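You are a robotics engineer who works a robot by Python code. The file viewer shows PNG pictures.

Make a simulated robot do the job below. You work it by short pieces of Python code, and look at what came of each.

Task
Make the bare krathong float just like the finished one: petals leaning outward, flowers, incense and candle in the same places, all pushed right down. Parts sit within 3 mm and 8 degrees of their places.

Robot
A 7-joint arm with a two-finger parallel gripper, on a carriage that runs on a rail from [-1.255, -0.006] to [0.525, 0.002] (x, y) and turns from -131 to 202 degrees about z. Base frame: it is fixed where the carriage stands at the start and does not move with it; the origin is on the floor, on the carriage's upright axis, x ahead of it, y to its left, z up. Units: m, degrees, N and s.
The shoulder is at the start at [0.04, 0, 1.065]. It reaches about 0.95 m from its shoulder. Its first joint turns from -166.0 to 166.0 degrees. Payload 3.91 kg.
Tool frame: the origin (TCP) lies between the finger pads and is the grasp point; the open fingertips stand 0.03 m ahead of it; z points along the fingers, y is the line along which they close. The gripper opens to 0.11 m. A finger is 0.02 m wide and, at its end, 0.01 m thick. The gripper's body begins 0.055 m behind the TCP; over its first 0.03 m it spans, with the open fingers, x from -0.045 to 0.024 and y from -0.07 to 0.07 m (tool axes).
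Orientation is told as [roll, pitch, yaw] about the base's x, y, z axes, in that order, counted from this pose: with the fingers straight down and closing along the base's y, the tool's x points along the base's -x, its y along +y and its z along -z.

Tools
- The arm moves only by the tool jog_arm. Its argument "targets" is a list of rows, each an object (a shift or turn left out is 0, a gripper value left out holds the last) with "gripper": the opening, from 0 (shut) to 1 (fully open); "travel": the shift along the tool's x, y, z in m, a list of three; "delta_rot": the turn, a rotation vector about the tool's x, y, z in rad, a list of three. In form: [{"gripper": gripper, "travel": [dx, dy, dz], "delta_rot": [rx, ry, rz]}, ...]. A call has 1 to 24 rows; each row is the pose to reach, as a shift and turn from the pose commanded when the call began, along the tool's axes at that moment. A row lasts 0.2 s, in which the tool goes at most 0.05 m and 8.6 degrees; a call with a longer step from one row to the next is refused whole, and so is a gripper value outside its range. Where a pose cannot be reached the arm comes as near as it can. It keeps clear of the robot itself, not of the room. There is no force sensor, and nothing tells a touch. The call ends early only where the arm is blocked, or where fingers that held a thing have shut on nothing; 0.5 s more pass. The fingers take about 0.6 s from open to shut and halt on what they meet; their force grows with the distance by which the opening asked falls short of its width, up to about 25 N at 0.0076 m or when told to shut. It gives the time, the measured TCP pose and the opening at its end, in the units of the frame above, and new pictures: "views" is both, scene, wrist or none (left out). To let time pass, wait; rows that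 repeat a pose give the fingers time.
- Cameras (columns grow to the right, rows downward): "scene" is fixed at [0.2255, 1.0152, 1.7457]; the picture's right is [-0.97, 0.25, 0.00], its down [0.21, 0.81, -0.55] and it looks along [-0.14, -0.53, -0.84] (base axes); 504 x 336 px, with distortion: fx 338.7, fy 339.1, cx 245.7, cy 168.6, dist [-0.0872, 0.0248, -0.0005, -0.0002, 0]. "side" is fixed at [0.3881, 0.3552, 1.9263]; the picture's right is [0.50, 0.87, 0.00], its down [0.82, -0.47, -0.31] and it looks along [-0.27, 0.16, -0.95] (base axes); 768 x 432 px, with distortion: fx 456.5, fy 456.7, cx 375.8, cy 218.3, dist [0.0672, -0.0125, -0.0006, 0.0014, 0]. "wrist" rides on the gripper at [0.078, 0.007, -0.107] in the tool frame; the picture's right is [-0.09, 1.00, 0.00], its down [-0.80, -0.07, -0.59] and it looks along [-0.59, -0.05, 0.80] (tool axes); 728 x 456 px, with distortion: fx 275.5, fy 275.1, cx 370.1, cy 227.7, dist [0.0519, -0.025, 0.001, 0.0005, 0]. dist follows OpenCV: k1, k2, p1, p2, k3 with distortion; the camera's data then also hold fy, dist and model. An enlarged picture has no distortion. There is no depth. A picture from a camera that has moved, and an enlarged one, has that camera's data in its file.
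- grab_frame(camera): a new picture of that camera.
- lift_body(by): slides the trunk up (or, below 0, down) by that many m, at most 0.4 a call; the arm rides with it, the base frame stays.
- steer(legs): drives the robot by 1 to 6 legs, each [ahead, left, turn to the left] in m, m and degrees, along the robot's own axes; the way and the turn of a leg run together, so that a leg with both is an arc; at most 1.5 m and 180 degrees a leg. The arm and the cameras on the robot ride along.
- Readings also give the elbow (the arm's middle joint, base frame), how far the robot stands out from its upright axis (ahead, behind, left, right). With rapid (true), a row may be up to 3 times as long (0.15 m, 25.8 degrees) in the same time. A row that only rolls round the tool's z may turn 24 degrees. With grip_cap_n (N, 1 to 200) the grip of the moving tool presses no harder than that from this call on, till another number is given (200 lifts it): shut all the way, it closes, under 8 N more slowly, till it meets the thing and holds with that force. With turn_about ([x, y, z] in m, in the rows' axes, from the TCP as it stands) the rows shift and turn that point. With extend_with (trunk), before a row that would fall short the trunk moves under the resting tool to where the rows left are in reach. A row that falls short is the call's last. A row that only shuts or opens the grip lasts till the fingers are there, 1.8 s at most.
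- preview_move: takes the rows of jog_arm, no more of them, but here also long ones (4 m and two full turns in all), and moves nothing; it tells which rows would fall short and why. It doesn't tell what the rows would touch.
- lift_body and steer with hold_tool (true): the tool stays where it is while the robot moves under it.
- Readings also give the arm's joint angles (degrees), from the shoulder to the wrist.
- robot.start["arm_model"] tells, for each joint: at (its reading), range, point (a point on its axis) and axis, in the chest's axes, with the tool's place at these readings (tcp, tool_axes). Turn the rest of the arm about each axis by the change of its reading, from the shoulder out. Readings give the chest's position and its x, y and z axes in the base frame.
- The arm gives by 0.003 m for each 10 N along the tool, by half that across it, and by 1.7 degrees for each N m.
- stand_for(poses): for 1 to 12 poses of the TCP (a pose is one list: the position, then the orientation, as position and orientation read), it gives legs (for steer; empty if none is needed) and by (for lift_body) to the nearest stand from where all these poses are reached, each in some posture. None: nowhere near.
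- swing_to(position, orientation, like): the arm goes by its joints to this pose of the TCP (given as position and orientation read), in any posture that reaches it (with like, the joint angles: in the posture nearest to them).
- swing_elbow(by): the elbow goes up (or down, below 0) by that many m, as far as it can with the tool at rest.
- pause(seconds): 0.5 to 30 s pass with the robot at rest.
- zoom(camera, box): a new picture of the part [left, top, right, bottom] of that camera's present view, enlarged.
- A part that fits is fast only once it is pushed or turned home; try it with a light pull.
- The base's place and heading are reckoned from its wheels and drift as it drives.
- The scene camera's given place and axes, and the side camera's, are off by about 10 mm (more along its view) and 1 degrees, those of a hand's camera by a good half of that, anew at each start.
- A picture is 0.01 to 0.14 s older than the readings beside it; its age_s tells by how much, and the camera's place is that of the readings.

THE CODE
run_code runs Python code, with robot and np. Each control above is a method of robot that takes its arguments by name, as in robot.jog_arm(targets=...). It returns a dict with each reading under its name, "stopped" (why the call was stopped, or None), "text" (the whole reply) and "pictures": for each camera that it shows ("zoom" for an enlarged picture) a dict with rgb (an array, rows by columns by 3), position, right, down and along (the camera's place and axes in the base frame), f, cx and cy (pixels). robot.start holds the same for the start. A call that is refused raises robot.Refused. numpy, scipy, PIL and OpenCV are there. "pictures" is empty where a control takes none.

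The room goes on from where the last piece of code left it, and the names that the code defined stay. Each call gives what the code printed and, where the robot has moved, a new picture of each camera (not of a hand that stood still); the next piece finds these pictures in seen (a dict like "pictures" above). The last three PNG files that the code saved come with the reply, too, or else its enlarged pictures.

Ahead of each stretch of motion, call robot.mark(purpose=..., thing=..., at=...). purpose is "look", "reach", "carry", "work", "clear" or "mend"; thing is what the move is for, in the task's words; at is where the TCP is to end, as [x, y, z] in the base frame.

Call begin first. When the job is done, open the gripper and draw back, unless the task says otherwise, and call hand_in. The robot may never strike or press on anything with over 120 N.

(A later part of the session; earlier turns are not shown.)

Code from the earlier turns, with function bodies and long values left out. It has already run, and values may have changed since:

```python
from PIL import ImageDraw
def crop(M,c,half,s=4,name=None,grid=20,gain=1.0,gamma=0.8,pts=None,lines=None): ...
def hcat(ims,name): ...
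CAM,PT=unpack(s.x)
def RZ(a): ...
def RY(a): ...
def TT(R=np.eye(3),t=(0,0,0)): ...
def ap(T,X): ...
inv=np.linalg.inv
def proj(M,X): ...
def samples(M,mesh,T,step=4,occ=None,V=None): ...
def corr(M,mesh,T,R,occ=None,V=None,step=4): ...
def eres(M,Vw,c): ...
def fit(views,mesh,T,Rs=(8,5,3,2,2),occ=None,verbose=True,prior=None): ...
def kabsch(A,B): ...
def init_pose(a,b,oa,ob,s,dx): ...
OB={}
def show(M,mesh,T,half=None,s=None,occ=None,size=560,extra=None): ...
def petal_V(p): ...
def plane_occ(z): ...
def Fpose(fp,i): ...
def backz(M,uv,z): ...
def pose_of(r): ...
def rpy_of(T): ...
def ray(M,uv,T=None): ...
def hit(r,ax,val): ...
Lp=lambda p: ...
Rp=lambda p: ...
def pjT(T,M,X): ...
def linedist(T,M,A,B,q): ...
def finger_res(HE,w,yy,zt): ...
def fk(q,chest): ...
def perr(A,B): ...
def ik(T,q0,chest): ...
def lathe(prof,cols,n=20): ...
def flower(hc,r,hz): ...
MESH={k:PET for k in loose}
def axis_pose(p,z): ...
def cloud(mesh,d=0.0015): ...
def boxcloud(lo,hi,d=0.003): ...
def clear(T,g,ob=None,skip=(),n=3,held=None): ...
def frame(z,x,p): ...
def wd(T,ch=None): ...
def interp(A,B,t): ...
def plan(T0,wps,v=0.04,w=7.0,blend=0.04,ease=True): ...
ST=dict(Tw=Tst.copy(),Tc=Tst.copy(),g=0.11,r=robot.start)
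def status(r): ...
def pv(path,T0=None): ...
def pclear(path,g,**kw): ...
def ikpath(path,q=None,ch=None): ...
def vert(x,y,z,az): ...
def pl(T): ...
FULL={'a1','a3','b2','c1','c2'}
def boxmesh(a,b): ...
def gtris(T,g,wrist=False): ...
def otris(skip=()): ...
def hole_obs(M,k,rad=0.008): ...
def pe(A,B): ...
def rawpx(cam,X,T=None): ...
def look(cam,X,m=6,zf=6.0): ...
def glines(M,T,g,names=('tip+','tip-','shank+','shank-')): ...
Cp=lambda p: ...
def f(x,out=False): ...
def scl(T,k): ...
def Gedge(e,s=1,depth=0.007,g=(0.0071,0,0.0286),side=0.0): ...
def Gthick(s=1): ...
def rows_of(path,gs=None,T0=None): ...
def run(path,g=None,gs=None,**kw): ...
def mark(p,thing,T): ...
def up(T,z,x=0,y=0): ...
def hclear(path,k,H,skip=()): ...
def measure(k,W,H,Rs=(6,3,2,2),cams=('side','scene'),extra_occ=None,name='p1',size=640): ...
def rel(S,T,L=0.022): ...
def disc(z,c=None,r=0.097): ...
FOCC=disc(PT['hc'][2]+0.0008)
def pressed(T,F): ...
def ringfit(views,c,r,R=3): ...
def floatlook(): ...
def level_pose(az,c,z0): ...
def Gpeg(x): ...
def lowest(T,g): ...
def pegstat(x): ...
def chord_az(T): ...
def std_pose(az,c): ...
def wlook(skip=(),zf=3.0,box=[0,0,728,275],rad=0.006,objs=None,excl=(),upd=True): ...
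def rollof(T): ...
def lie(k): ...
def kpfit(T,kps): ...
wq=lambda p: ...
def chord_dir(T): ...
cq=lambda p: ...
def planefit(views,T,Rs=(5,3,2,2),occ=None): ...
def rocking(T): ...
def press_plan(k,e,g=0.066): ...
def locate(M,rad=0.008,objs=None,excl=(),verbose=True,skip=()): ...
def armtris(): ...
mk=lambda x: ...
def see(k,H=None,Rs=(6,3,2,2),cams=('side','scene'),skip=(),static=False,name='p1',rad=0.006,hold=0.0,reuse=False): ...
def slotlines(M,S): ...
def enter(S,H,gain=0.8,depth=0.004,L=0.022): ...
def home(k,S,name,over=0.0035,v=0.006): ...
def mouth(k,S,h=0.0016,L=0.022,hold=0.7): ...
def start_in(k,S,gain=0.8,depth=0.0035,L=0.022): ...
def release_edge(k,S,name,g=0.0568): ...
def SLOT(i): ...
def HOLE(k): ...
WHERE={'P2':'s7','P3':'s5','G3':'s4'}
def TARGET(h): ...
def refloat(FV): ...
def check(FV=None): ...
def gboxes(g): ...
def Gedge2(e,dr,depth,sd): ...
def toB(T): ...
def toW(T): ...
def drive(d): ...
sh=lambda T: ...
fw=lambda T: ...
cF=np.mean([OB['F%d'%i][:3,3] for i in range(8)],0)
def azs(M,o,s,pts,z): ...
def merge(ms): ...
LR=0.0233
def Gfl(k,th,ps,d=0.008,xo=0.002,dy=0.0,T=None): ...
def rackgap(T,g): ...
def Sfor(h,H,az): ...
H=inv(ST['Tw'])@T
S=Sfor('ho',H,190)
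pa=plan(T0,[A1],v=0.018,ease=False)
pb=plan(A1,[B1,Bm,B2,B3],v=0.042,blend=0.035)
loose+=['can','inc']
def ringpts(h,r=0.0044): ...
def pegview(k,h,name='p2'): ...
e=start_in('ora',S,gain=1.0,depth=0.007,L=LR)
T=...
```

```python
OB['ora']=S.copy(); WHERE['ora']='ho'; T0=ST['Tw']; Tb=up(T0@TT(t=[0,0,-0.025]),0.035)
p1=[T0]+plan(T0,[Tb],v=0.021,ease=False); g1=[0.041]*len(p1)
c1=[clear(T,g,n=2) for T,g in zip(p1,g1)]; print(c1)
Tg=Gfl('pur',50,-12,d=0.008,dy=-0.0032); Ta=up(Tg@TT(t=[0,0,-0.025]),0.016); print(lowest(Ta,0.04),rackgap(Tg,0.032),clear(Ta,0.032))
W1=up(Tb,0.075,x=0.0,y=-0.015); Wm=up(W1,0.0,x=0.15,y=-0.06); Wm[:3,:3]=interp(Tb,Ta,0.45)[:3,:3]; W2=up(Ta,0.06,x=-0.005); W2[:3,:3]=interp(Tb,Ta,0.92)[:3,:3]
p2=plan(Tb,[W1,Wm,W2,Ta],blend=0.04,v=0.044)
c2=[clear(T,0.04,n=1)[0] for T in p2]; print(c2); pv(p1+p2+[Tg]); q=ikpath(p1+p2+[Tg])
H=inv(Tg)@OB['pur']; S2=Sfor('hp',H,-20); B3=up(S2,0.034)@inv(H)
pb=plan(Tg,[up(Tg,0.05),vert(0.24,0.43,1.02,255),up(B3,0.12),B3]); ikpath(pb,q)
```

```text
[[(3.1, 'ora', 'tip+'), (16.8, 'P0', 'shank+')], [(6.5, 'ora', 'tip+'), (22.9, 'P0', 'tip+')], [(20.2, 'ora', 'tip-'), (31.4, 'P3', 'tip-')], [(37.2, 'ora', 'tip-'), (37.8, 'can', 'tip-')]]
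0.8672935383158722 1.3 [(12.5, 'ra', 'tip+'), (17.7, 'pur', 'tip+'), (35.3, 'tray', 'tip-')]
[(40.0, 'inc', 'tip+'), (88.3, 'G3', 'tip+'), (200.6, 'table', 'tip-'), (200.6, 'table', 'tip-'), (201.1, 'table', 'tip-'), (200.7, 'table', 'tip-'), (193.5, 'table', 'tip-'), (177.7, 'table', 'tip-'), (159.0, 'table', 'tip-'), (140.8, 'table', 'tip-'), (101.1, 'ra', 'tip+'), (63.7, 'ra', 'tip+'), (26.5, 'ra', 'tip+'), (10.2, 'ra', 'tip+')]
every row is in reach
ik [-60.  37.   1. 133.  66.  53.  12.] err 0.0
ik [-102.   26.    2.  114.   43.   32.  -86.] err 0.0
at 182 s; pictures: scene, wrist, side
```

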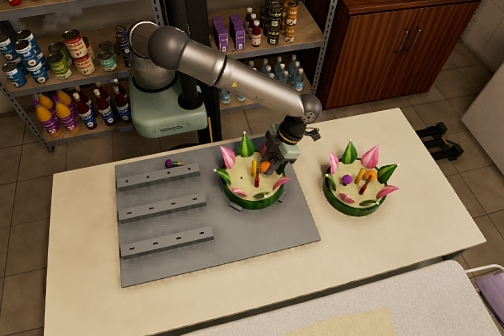

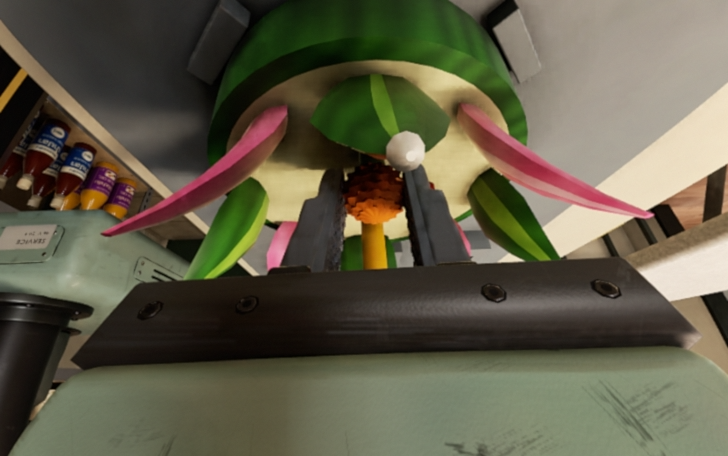

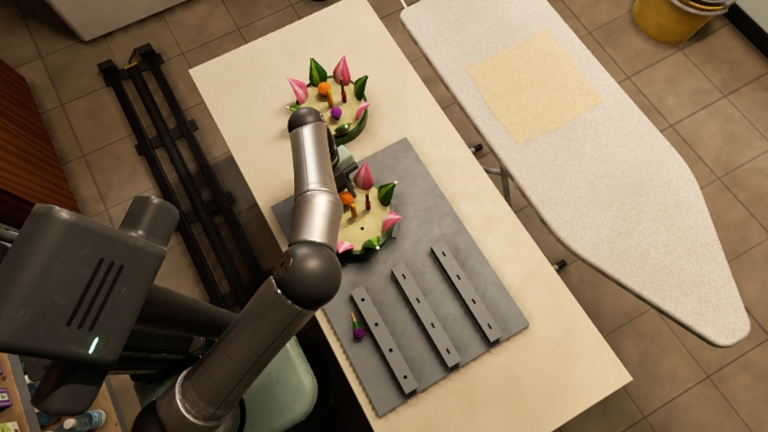

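```python
mark('clear','orange flower',Tb); run(p1,gs=g1)
mark('reach','purple flower',Tg); run(p2,gs=[0.041]*2+[0.032]*(len(p2)-2))
T=see('pur',static=True)
FV=check()
```

```text
t 183.2 pos [-0.0058, 0.4703, 0.975] [1.9, -25.9, 6.1] gap 0.0409 q [-96.7, 55.6, 58.8, 82.7, -61.1, 92.5, 157.4] chest [0.2574, 0.0026, 1.0649]  
   read-cmd deg [ 0.13  0.24 -0.23] mm [-1.46 -0.24  0.07]
t 186.4 pos [0.3309, 0.3432, 0.8919] [0.6, 49.8, -11.0] gap 0.0315 q [3.8, 82.9, 79.4, 133.2, -48.2, 43.9, 117.2] chest [0.2573, 0.0025, 1.0647]  
   read-cmd deg [ 0.07 -0.06 -0.25] mm [-1.79  0.84 -0.62]
  holes {'a0': 0.1, 'b0': 0.2, 'b1': 0.1, 'a1': 0.1, 'b2': 0.5} {'ra': (44, 0.08), 'rb': (31, 0.19)}
  fit [('side', 80, 0.51), ('scene', 66, 0.4), ('wrist', 65, 0.76)]
  hand seen-vs-expected rot(world) [ 0.49  0.02 -0.14] mm [-0.84  0.75 -0.58]
  part moved rot(world) [1.06 0.72 0.22] mm [-0.16  0.03  0.14]
  float turn, shift [ 0.27 -0.   -0.18] n 2 res 0.05
P2 s7 [111, 152]  in slot frame: base [0.19 0.22 0.06] peg tip [ -0.52   0.25 -21.93] rot [0.12 1.85 2.54]
P3 s5 [168, 163]  in slot frame: base [ 0.38 -0.28  0.04] peg tip [ -0.66  -0.19 -21.94] rot [ 0.2   2.7  -0.81]
G3 s4 [163, 130]  in slot frame: base [-0.24  0.07 -0.66] peg tip [ -0.59   0.05 -22.65] rot [-0.05  0.91  0.18]
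P0 s3 [183, 94]  in slot frame: base [ 0.26  0.26 -0.32] peg tip [ -0.6    0.23 -22.31] rot [-0.07  2.25  0.06]
G4 s6 [136, 160]  in slot frame: base [-0.16  0.13 -0.16] peg tip [ -0.56   0.22 -22.15] rot [0.21 1.05 0.06]
P1 s1 [135, 80]  in slot frame: base [ 0.31  0.24 -0.24] peg tip [ -0.57   0.25 -22.23] rot [0.02 2.3  0.1 ]
G1 s2 [151, 62]  in slot frame: base [ 0.64  0.45 -0.74] peg tip [ -0.33   0.42 -22.71] rot [-0.06  2.5  -0.03]
G2 s0 [106, 122]  in slot frame: base [ 0.63 -0.04 -0.03] peg tip [ -0.44   0.06 -22.  ] rot [0.26 2.8  0.32]
inc hi [124, 105]  in slot frame: base [ 0.49 -0.05 -0.  ] peg tip [  0.58  -0.06 -22.  ] rot [ -0.25  -0.09 123.55]
can hc [48, 58]  in slot frame: base [ 0.41 -0.24  0.19] peg tip [  0.51  -0.22 -21.81] rot [ 0.03 -0.26  2.51]
ora ho [63, 57]  in slot frame: base [0.89 1.9  2.61] peg tip [  1.7    3.26 -19.33] rot [ 3.45 -2.27  4.98]
at 186 s; pictures: scene, wrist, side, p1.png
```

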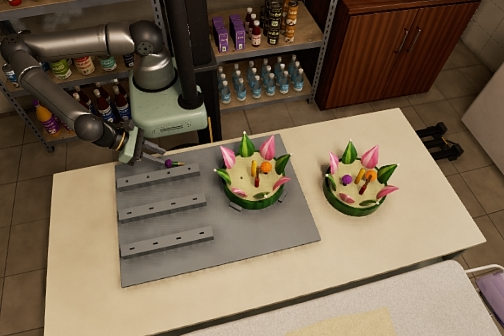

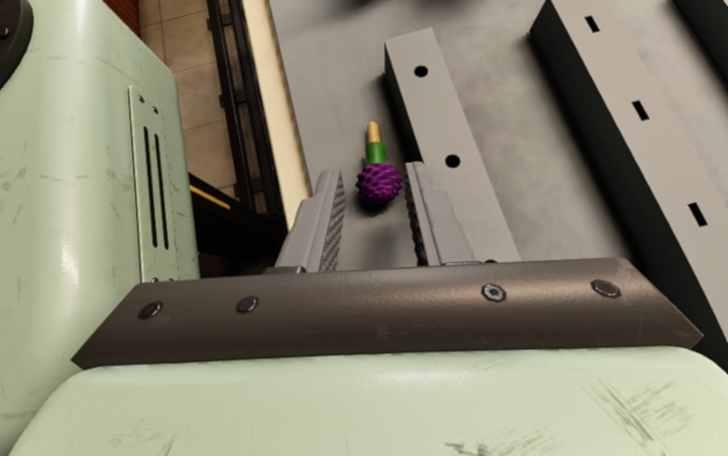

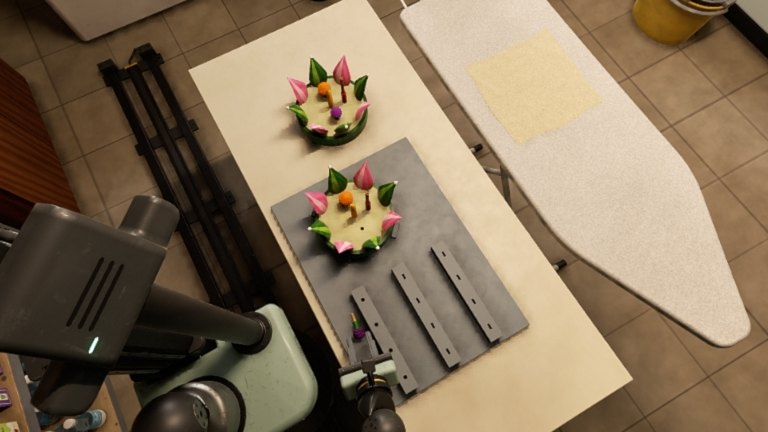

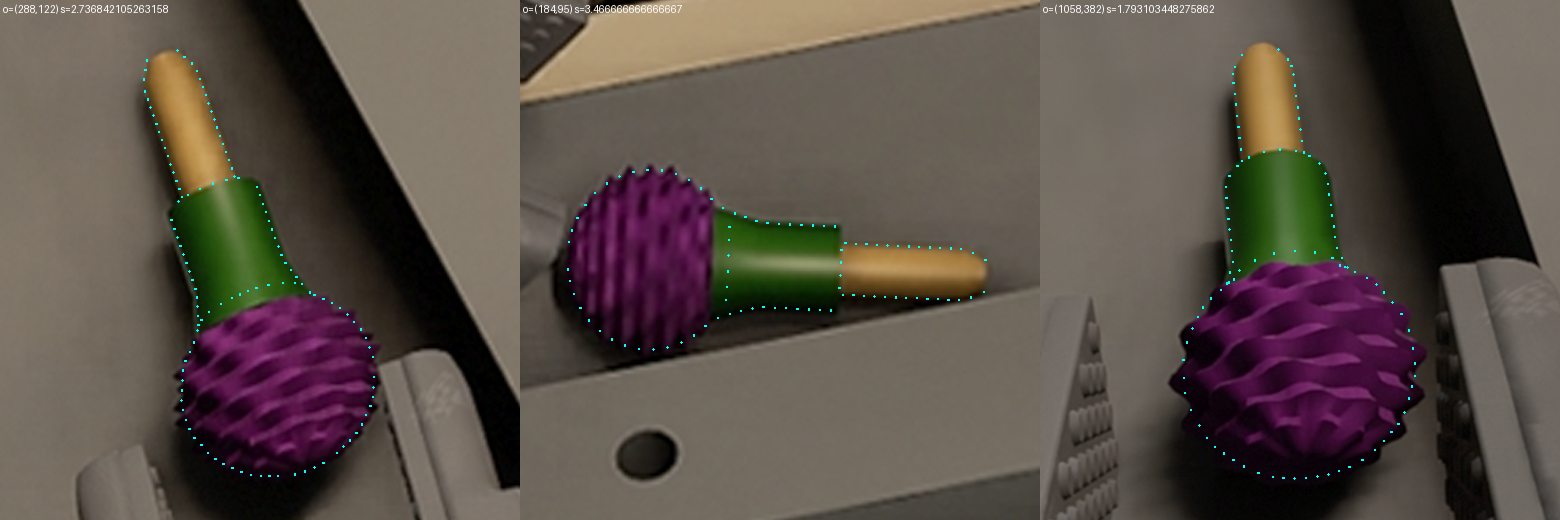

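```python
OB['ora']=S.copy()
TF=TT(RZ(-4.65),cF); Fo=TF@TT(t=[-0.0384,0,0])
FVf=[look(c,ap(Fo,MESH['ora'].V)) for c in('side','scene')]; FVo=[look(c,ap(S,MESH['ora'].V)) for c in('side','scene')]
hcat([show(M,MESH['ora'],S,size=700,occ=FOCC,half=80,extra=ap(S,np.array([[0,0,0.044]]))) for M in FVo],'p1')
hcat([show(M,MESH['ora'],Fo,size=700,occ=plane_occ(cF[2]-0.0002),half=80,extra=ap(Fo,np.array([[0,0,0.044]]))) for M in FVf],'p2')
```

```text
at 186 s; pictures: p1.png, p2.png
```

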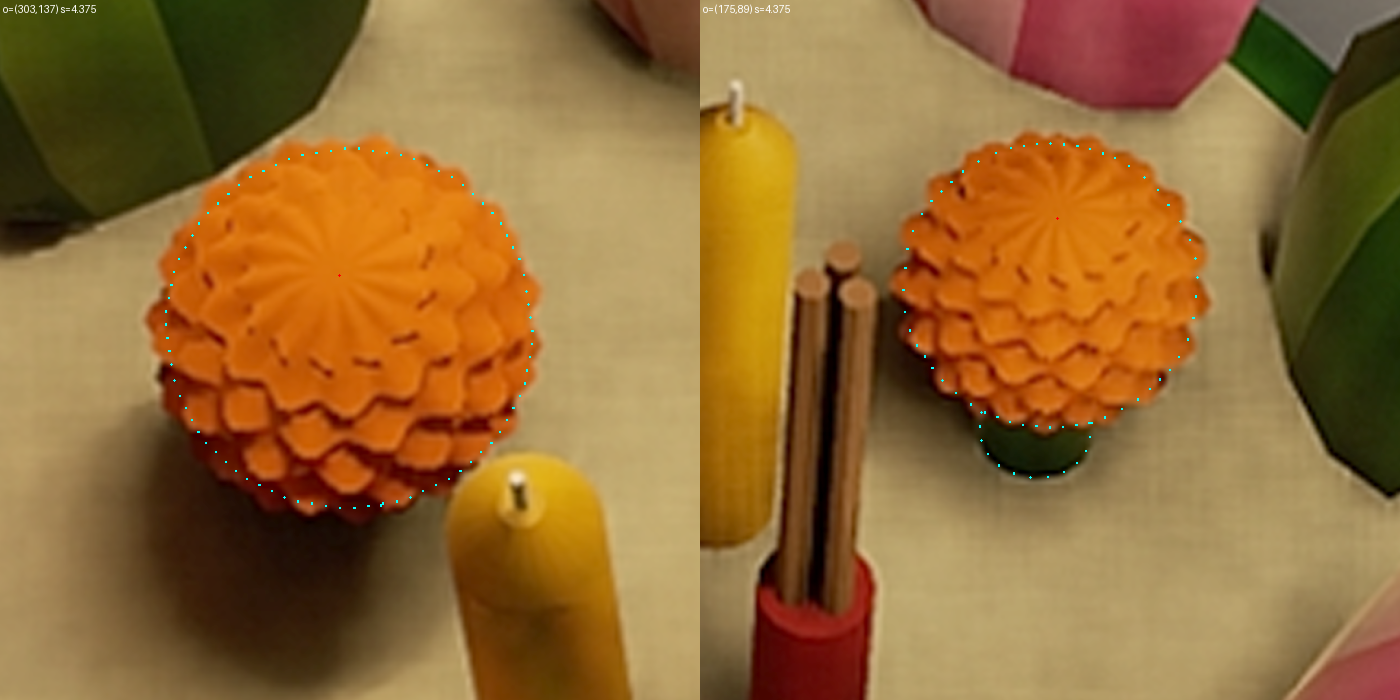

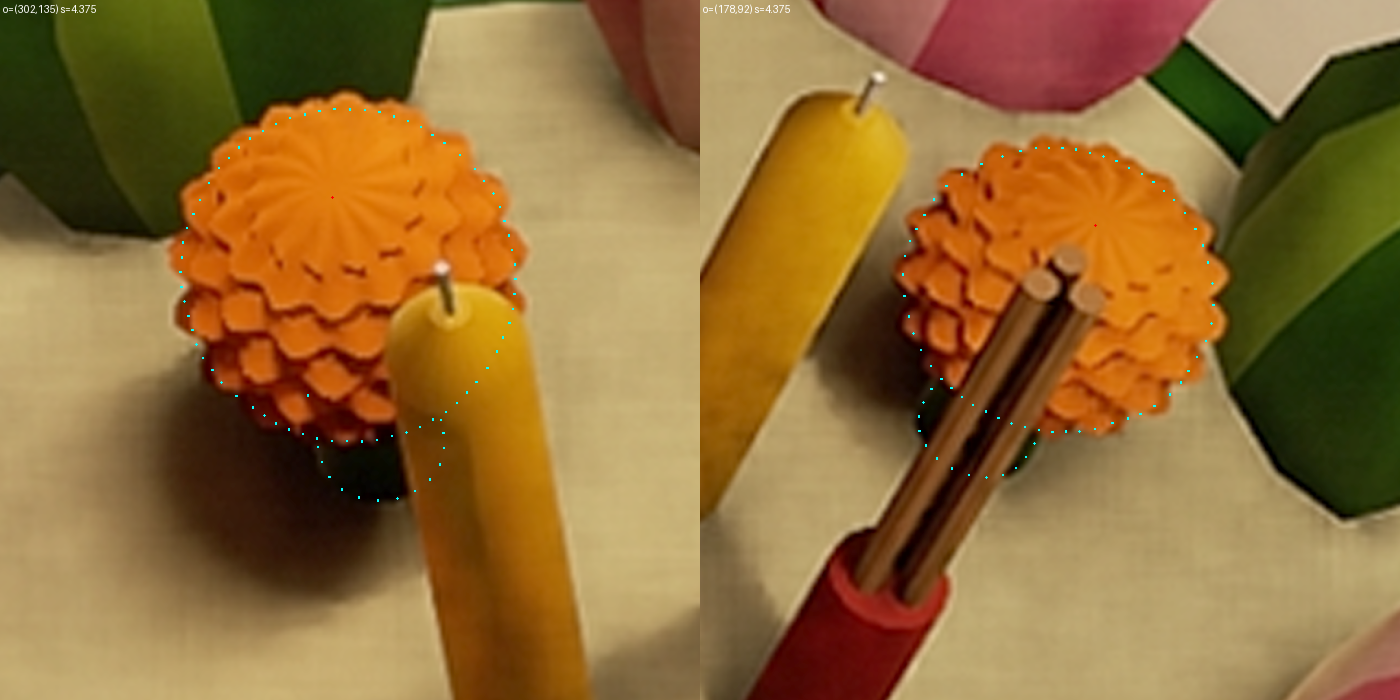

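```python
T=OB['pur']; OB['pur']=axis_pose(T[:3,3],T[:3,2]); Tg=Gfl('pur',50,-12,d=0.008,dy=-0.0032); print(lowest(Tg,0.032)-0.832)
p=plan(ST['Tw'],[up(Tg@TT(t=[0,0,-0.016]),0.005),Tg],v=0.010,blend=0.008); print([rackgap(T,0.032) for T in p],[clear(T,0.032,n=1)[0] for T in p])
run(p); T=see('pur',static=True); print(pe(Tg,ST['Tw']),rackgap(ST['Tw'],ST['g']),lowest(ST['Tw'],ST['g'])-0.832,ap(inv(ST['Tw'])@T,[0,0,0.029]))
```

```text
0.0029358563362871237
[9000, np.float64(6.4), np.float64(4.2), np.float64(2.1), np.float64(1.3)] [(8.6, 'ra', 'tip+'), (6.1, 'pur', 'tip+'), (0.3, 'pur', 'tip+'), (-1.1, 'pur', 'tip+'), (-1.1, 'pur', 'tip+')]
t 187.8 pos [0.3133, 0.3454, 0.8621] [-0.1, 49.8, -11.6] gap 0.0315 q [0.2, 83.3, 74.0, 133.4, -51.5, 38.9, 118.0] chest [0.2574, 0.0025, 1.0647]  
   read-cmd deg [-0.1   0.06 -0.14] mm [-1.84  0.14  0.88]
  holes {'a0': 0.1, 'b1': 0.6, 'a1': 0.1} {'ra': (47, 0.14), 'rb': (19, 0.11)}
  fit [('side', 70, 0.35), ('scene', 55, 0.33), ('wrist', 68, 1.13)]
  hand seen-vs-expected rot(world) [-0.05  0.04 -0.12] mm [ 0.32 -0.83  0.48]
  part moved rot(world) [15.03 -2.8   3.73] mm [-1.39 -1.28 -0.01]
rot(world) [-0.05  0.04 -0.12] mm [ 0.32 -0.83  0.48] 2.1 0.003397804474639776 [-0.0012  0.0025  0.024 ]
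at 188 s; pictures: scene, wrist, side, p1.png
```

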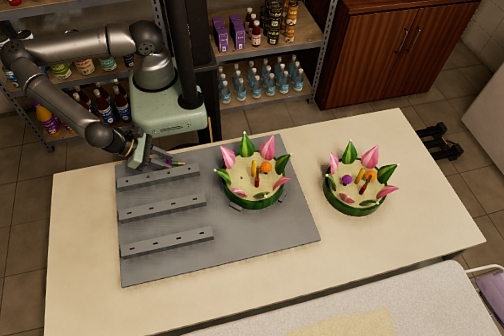

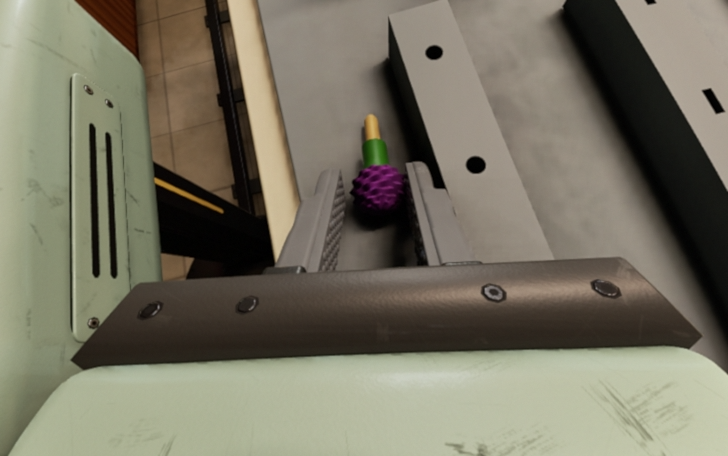

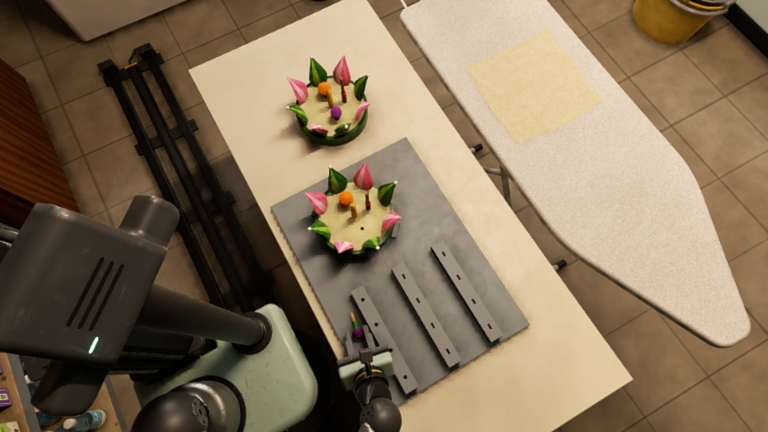

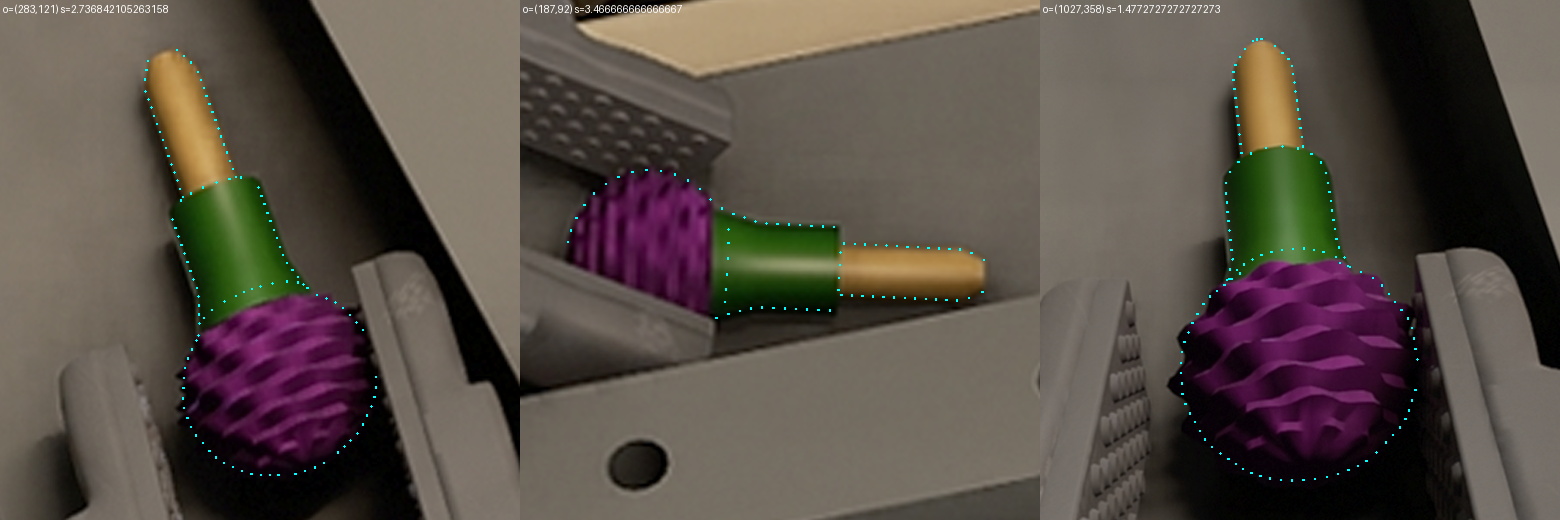

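```python
Tn=up(ST['Tw'],-0.0003,x=-0.0022,y=0.0008); run([Tn,Tn],gs=[0.032,0.0]); T=see('pur',static=True); H=inv(ST['Tw'])@T; print(ap(H,[0,0,0.029]),H[:3,2].round(3))
S=Sfor('hp',H,-20); B3=up(S,0.034)@inv(H); T0=ST['Tw']
A1=up(T0,0.035,y=-0.002); Bm=vert(0.235,0.43,1.03,255); Bm[:3,:3]=RY(25)@Bm[:3,:3]; B2=up(B3,0.10,x=0.008,y=-0.003); B2[:3,:3]=interp(Bm,B3,0.97)[:3,:3]
B1=up(T0,0.10,y=0.02); B1[:3,:3]=interp(T0,Bm,0.25)[:3,:3]
pa=plan(T0,[A1],v=0.018,ease=False); pb=plan(A1,[B1,Bm,B2,B3],v=0.04,w=8.0,blend=0.03)
hclear(pb,'pur',H); pclear(pb,ST['g'],skip=['pur']); pv(pa+pb); print(len(pb)); ikpath(pa+pb)
```

```text
t 188.6 pos [0.3125, 0.3456, 0.8613] [-0.1, 49.8, -11.6] gap 0.0246 q [0.1, 83.8, 74.2, 133.5, -52.4, 39.0, 118.9] chest [0.2574, 0.0025, 1.0646]  
   read-cmd deg [-0.1   0.06 -0.14] mm [-0.48 -0.42  0.38]
  holes {'a0': 0.1, 'b1': 0.7, 'a1': 0.2} {'ra': (52, 0.17), 'rb': (19, 0.16)}
  fit [('side', 67, 0.35), ('scene', 54, 0.21), ('wrist', 62, 0.91)]
  hand seen-vs-expected rot(world) [ 0.01 -0.04 -0.05] mm [ 0.29 -0.19  0.32]
  part moved rot(world) [-4.66  0.33 -3.94] mm [-2.06 -0.3   0.3 ]
[-0.0008  0.0002  0.0236] [-0.448  0.009 -0.894]
held 28ra 45ra - - - - - - - - - - - - 49P2 47P2 47P2 - - - - 49can 31can 20can 11float
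path 25 [((17.1, 'can', 'tip+'), 24), ((19.9, 'can', 'tip+'), 23), ((25.1, 'ra', 'tip+'), 0)]
every row is in reach
25
ik [-102.   25.    2.  115.   43.   32.  -91.] err 0.0
at 189 s; pictures: scene, wrist, side, p1.png
```

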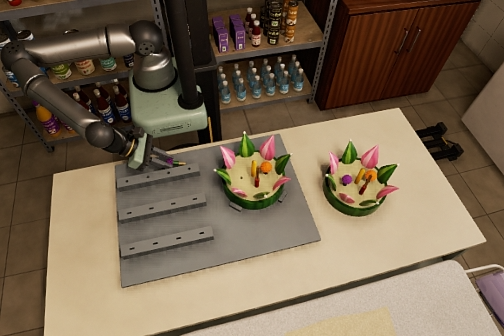

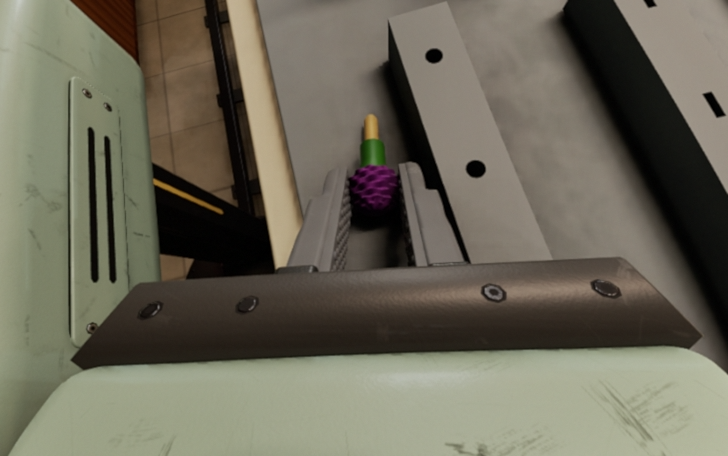

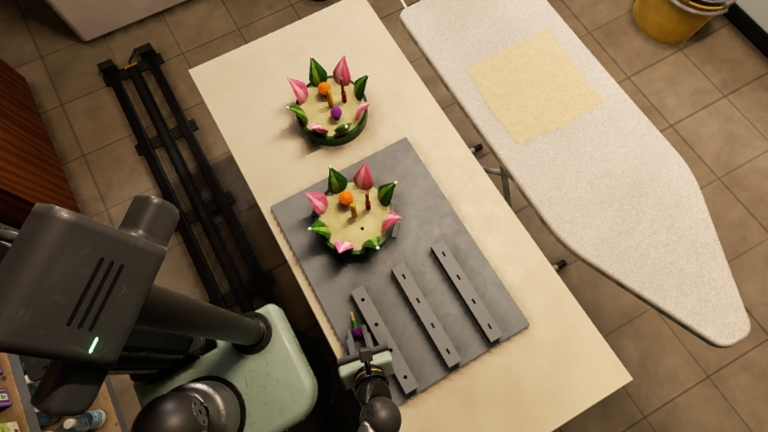

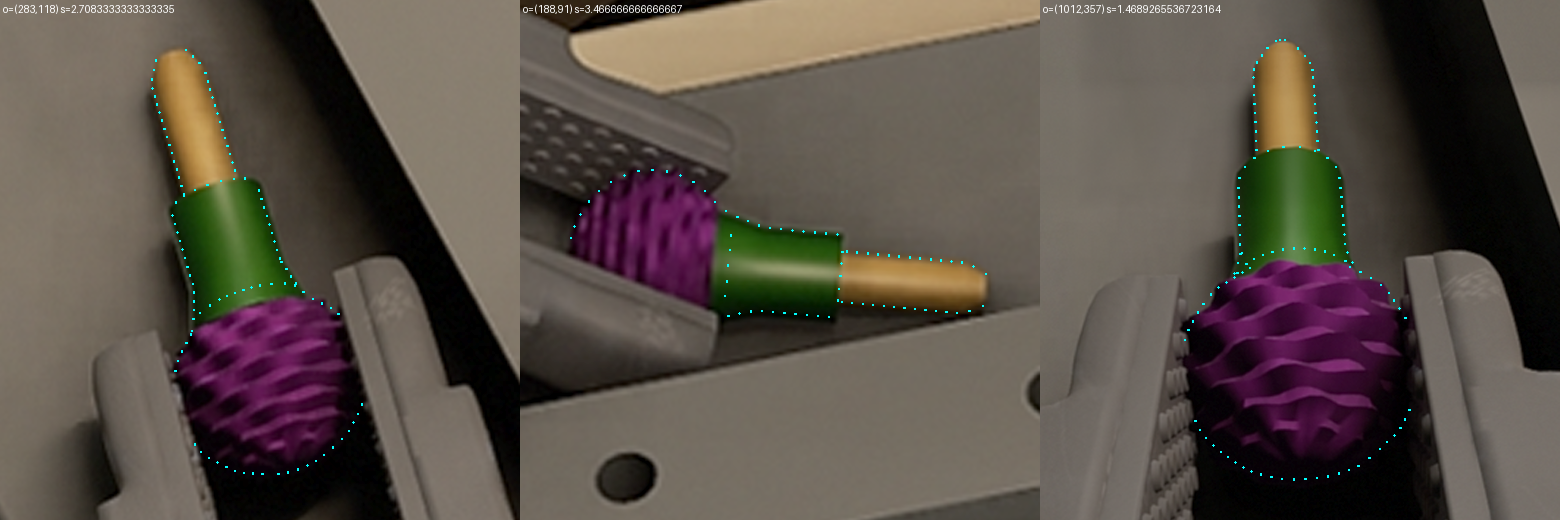

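```python
B2[:3,:3]=interp(Bm,B3,0.85)[:3,:3]; B1[:3,:3]=interp(T0,Bm,0.22)[:3,:3]
pb=plan(A1,[B1,Bm,B2,B3],v=0.04,w=8.3,blend=0.03); print(len(pb))
hclear(pb,'pur',H); c=[clear(T,ST['g'],n=1,skip=['pur'])[0] for T in pb]; print(sorted(c)[:4]); pv(pa+pb)
if len(pb)<=24 and min(x[0] for x in c)>14:
    mark('carry','purple flower',S@inv(H)); run(pa); assert ST['g']>0.022
    run(pb); loose+=['ora']; T=see('pur',H,hold=0.3); rel(S,T,LR); pegview('pur','hp')
```

```text
23
held 30ra 50ra - - - - - - - - - - - 48P2 46P2 48P2 - - - 48can 31can 20can 11float
[(17.1, 'can', 'tip+'), (19.8, 'can', 'tip+'), (27.1, 'ra', 'tip+'), (39.9, 'can', 'tip+')]
every row is in reach
t 189.5 pos [0.3129, 0.3454, 0.8964] [-0.2, 49.7, -11.6] gap 0.0246 q [1.3, 81.8, 79.3, 134.5, -49.1, 41.2, 120.7] chest [0.2573, 0.0013, 1.065]  
   read-cmd deg [ 0.   -0.04 -0.14] mm [0.03 1.2  1.09]
t 194.5 pos [0.1025, 0.4716, 0.9522] [0.6, -26.5, 159.3] gap 0.0246 q [-47.8, 85.8, 97.9, 115.6, -84.3, 68.9, 5.0] chest [0.2576, 0.0013, 1.0647]  
   read-cmd deg [ 0.13 -0.15 -0.1 ] mm [-0.55  0.27  1.14]
  holes {} {'P1': (73, 0.86), 'P2': (50, 0.9), 'P3': (163, 0.82), 'G3': (16, 0.32), 'G4': (65, 1.08), 'P0': (58, 0.51), 'G1': (98, 0.46), 'G2': (24, 0.78), 'can': (15, 0.29), 'inc': (50, 0.33), 'fl': (29, 1.21), 'F0': (11, 1.07)}
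  fit [('side', 0, None), ('scene', 11, 0.58), ('wrist', 68, 0.58)]
  hand seen-vs-expected rot(world) [-0.9  -1.5   0.26] mm [ 0.77 -0.04  0.09]
  part slip rot(world) [-0.27  0.09  0.01] mm [-0.19  0.24 -0.2 ]
  in slot frame: base [-1.96  0.29 33.57] peg tip [-2.61  0.66 10.28] rot [0.91 1.59 0.27]
at 194 s; pictures: scene, wrist, side, p1.png, p2.png
```

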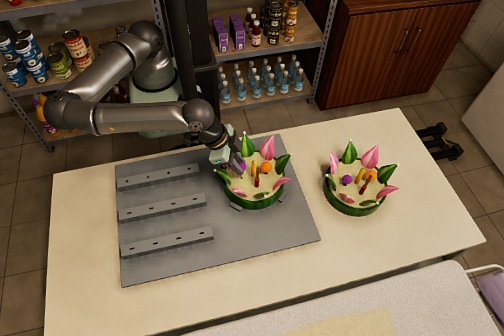

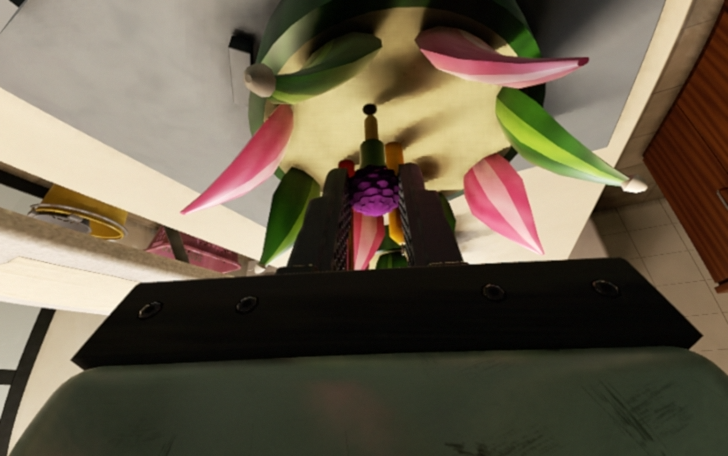

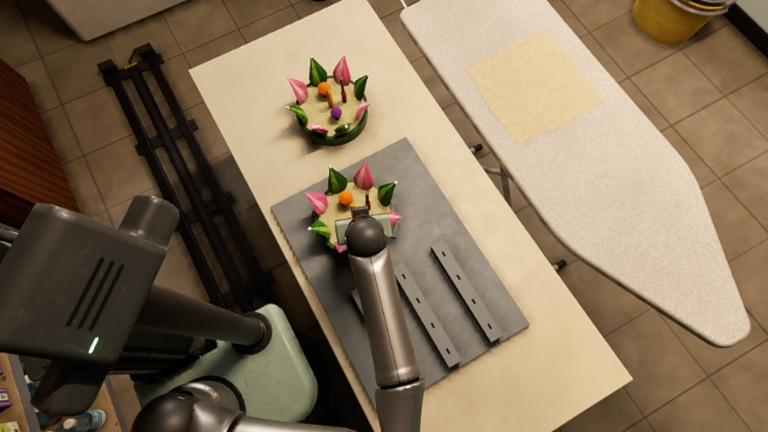

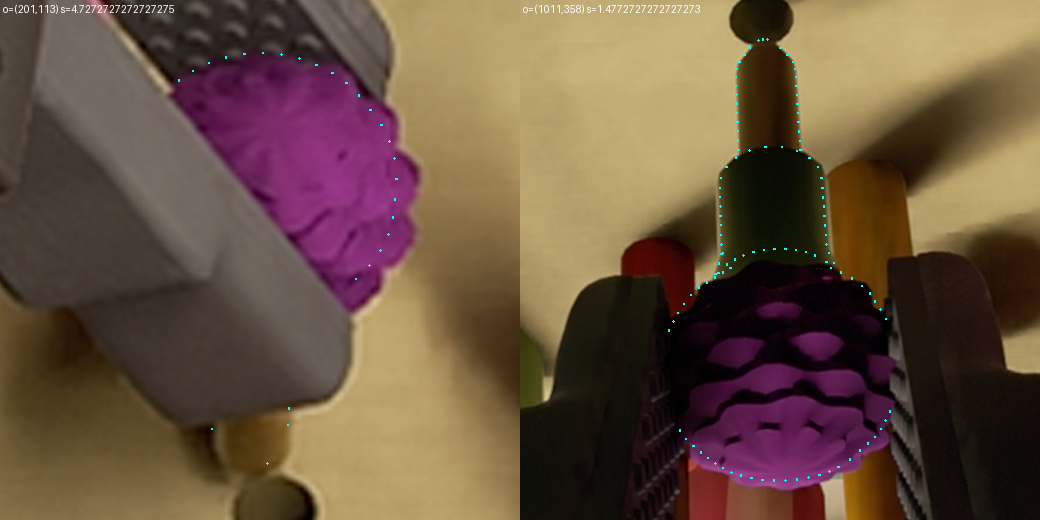

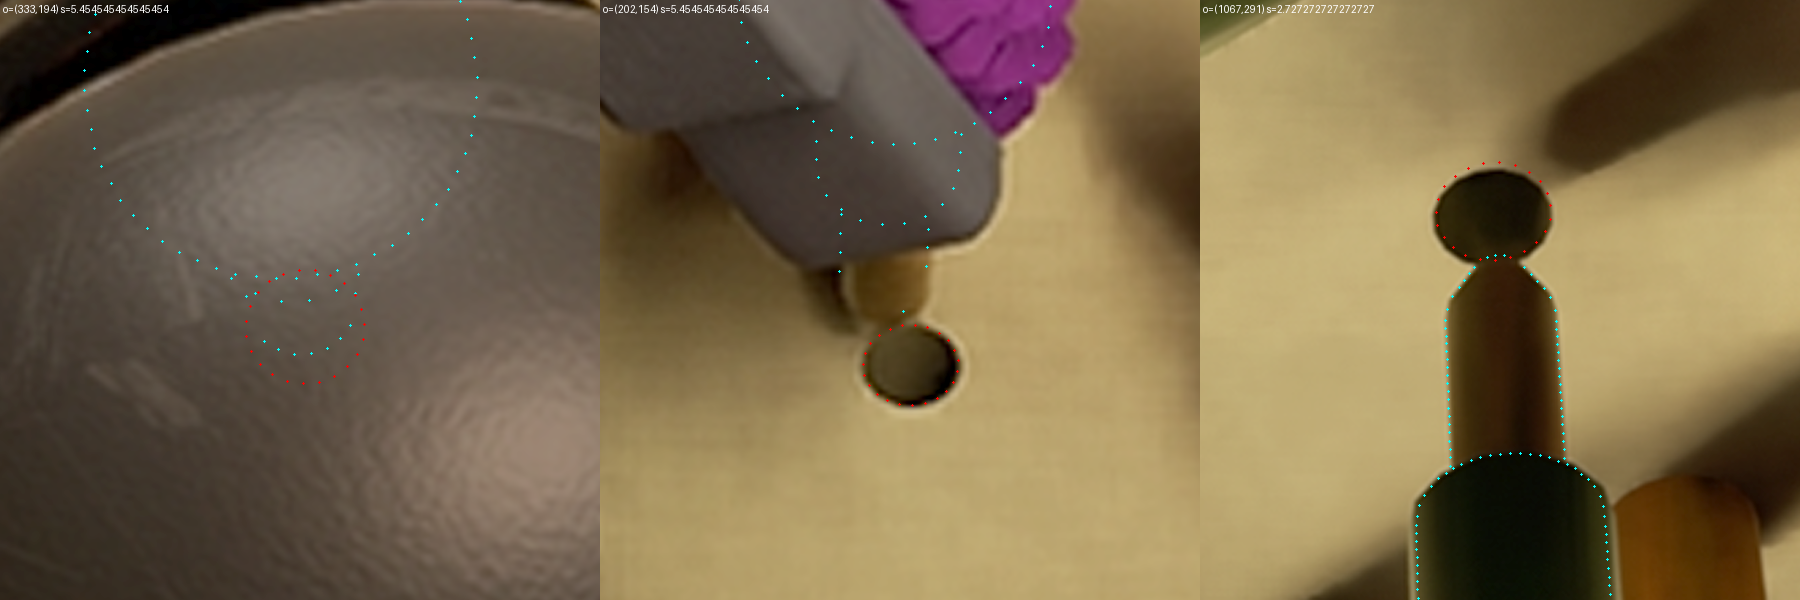

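```python
loose.remove('ora')
for i in range(2): T=see('pur',H,hold=0.3,reuse=True,rad=0.004); rel(S,T,LR)
pegview('pur','hp'); print(S[:3,0])
```

```text
holes {} {'P1': (173, 0.5), 'P2': (208, 0.53), 'P3': (160, 0.28), 'G3': (17, 0.74), 'G4': (209, 0.15), 'P0': (54, 0.22), 'G1': (101, 0.52), 'G2': (111, 0.42), 'can': (17, 0.33), 'inc': (46, 0.45), 'fl': (78, 0.23), 'F0': (18, 0.85)}
  fit [('side', 0, None), ('scene', 9, 0.14), ('wrist', 69, 0.58)]
  hand seen-vs-expected rot(world) [-0.24 -0.3   0.1 ] mm [ 1.75 -0.86 -1.87]
  part slip rot(world) [-0.26  0.16  0.02] mm [0.08 0.13 0.09]
  in slot frame: base [-2.22  0.59 32.15] peg tip [-2.31  0.77  8.85] rot [0.47 0.22 0.12]
  holes {} {'P1': (175, 0.51), 'P2': (208, 0.52), 'P3': (160, 0.26), 'G3': (17, 0.83), 'G4': (210, 0.16), 'P0': (55, 0.23), 'G1': (101, 0.51), 'G2': (107, 0.42), 'can': (17, 0.29), 'inc': (48, 0.45), 'fl': (79, 0.26), 'F0': (18, 0.87)}
  fit [('side', 0, None), ('scene', 9, 0.12), ('wrist', 69, 0.61)]
  hand seen-vs-expected rot(world) [-0.24 -0.29  0.1 ] mm [ 1.76 -0.87 -1.86]
  part slip rot(world) [-0.27  0.14  0.02] mm [0.07 0.13 0.08]
  in slot frame: base [-2.22  0.58 32.15] peg tip [-2.32  0.78  8.85] rot [0.47 0.24 0.12]
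[-0.9848  0.1738  0.    ]
at 194 s; pictures: p1.png, p2.png
```

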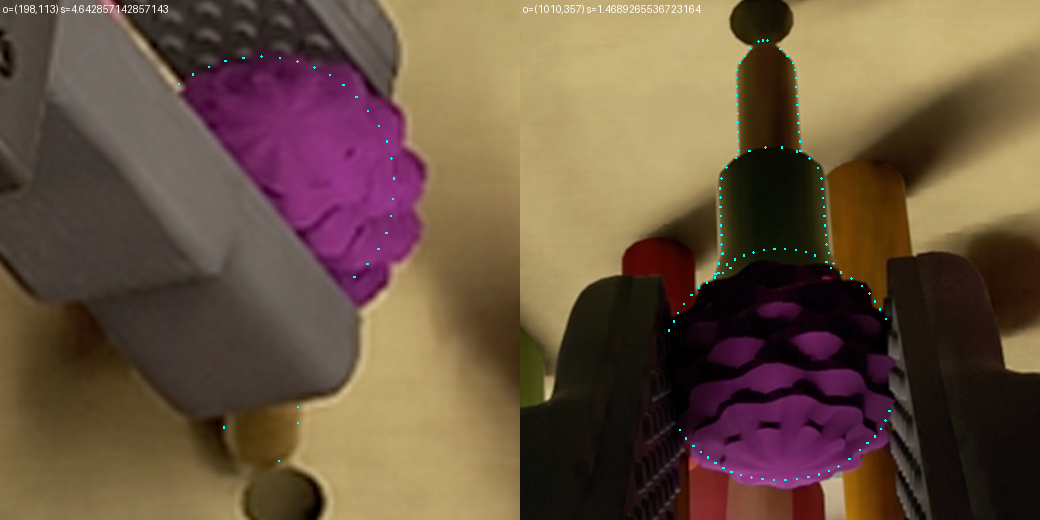

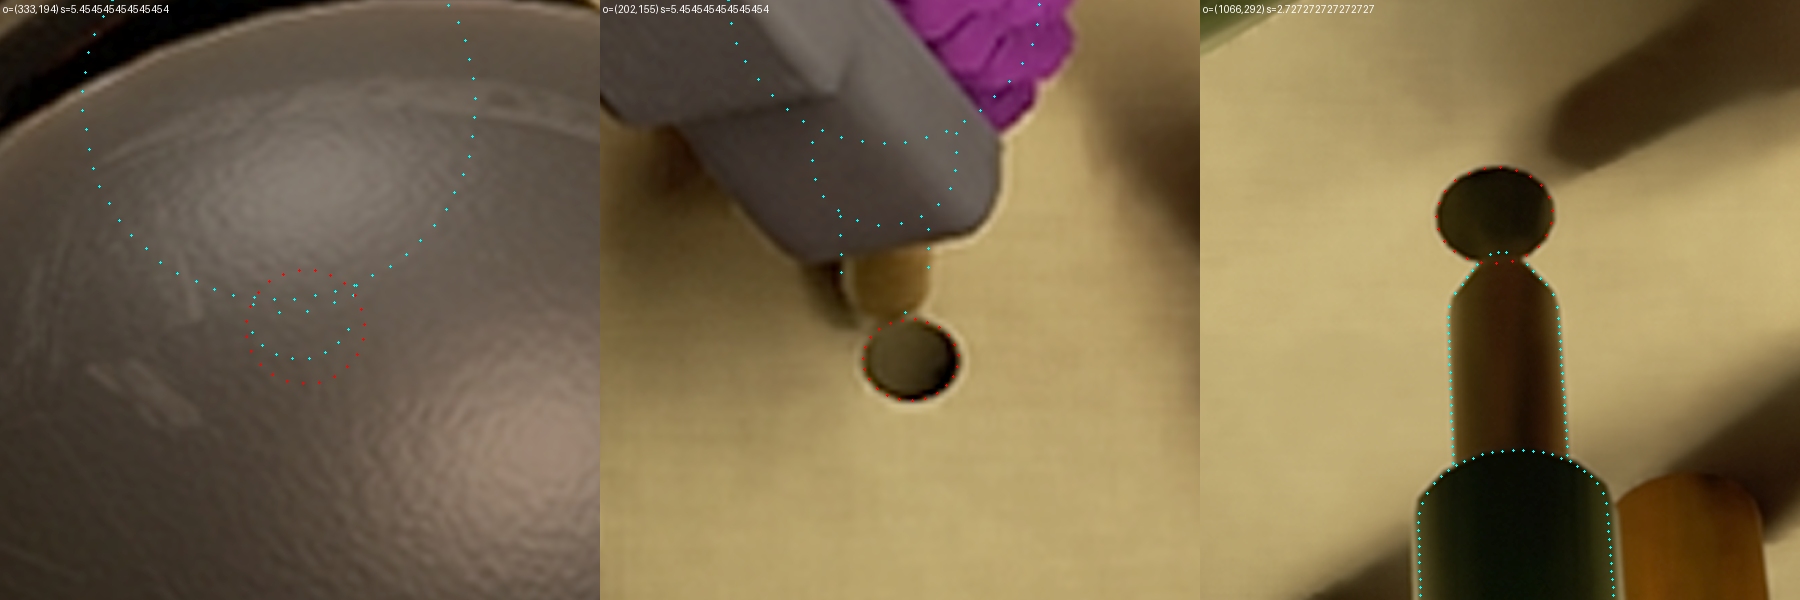

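```python
FULL.add('hp'); OB['pur']=up(OB['pur'],-0.0004,x=-0.0004); e=start_in('pur',S,gain=1.0,depth=0.007,L=LR); print(e); pegview('pur','hp')
if e[2]<-0.005 and np.abs(e[:2]).max()<0.0012 and OB['pur'][2,2]>0.999: T=home('pur',S,'purple flower',over=0.004)
```

```text
t 196.2 pos [0.0998, 0.4731, 0.9372] [0.8, -26.4, 159.0] gap 0.0246 q [-48.0, 86.5, 95.9, 115.7, -85.8, 67.4, 5.2] chest [0.2575, 0.0014, 1.0647]  
   read-cmd deg [ 0.07 -0.05  0.17] mm [-1.5   0.64  1.32]
  holes {} {'P1': (170, 0.51), 'P2': (251, 0.44), 'P3': (136, 0.3), 'G3': (15, 0.65), 'G4': (216, 0.15), 'P0': (56, 0.22), 'G1': (48, 0.51), 'G2': (137, 0.58), 'can': (18, 1.58), 'inc': (44, 0.46), 'fl': (86, 0.22), 'F0': (6, 1.47)}
  fit [('side', 0, None), ('scene', 7, 0.58), ('wrist', 60, 1.2)]
  hand seen-vs-expected rot(world) [-0.07 -0.   -0.06] mm [-0.29 -0.22 -0.86]
  part slip rot(world) [-0.03 -0.17  0.01] mm [0.19 0.04 0.16]
  in slot frame: base [ 0.15  0.04 15.59] peg tip [-0.02  0.27 -7.71] rot [0.54 0.43 0.07]
[-0.      0.0003 -0.0077]
t 197.6 pos [0.1006, 0.4722, 0.9202] [0.3, -26.6, 159.4] gap 0.0246 q [-47.8, 88.0, 94.7, 116.5, -88.4, 66.7, 5.6] chest [0.2575, 0.0014, 1.0645]  
   read-cmd deg [ 0.09  0.12 -0.08] mm [-0.97  0.08  0.32]
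  holes {} {'P1': (144, 0.51), 'P2': (285, 0.54), 'P3': (103, 0.24), 'G3': (11, 0.81), 'G4': (220, 0.38), 'P0': (41, 0.29), 'G1': (28, 0.73), 'G2': (174, 0.94), 'can': (20, 0.33), 'inc': (43, 0.47), 'fl': (107, 0.33)}
  fit [('side', 0, None), ('scene', 7, 0.24), ('wrist', 46, 1.37)]
  hand seen-vs-expected rot(world) [ 0.22 -0.08  0.03] mm [-0.22  0.02  0.38]
  part slip rot(world) [-0.01  0.09  0.01] mm [ 0.16 -0.    0.39]
  in slot frame: base [ 0.07 -0.19  0.74] peg tip [  0.04  -0.21 -21.26] rot [-0.04  0.08  0.06]
at 198 s; pictures: scene, wrist, side, p2.png, p1.png
```

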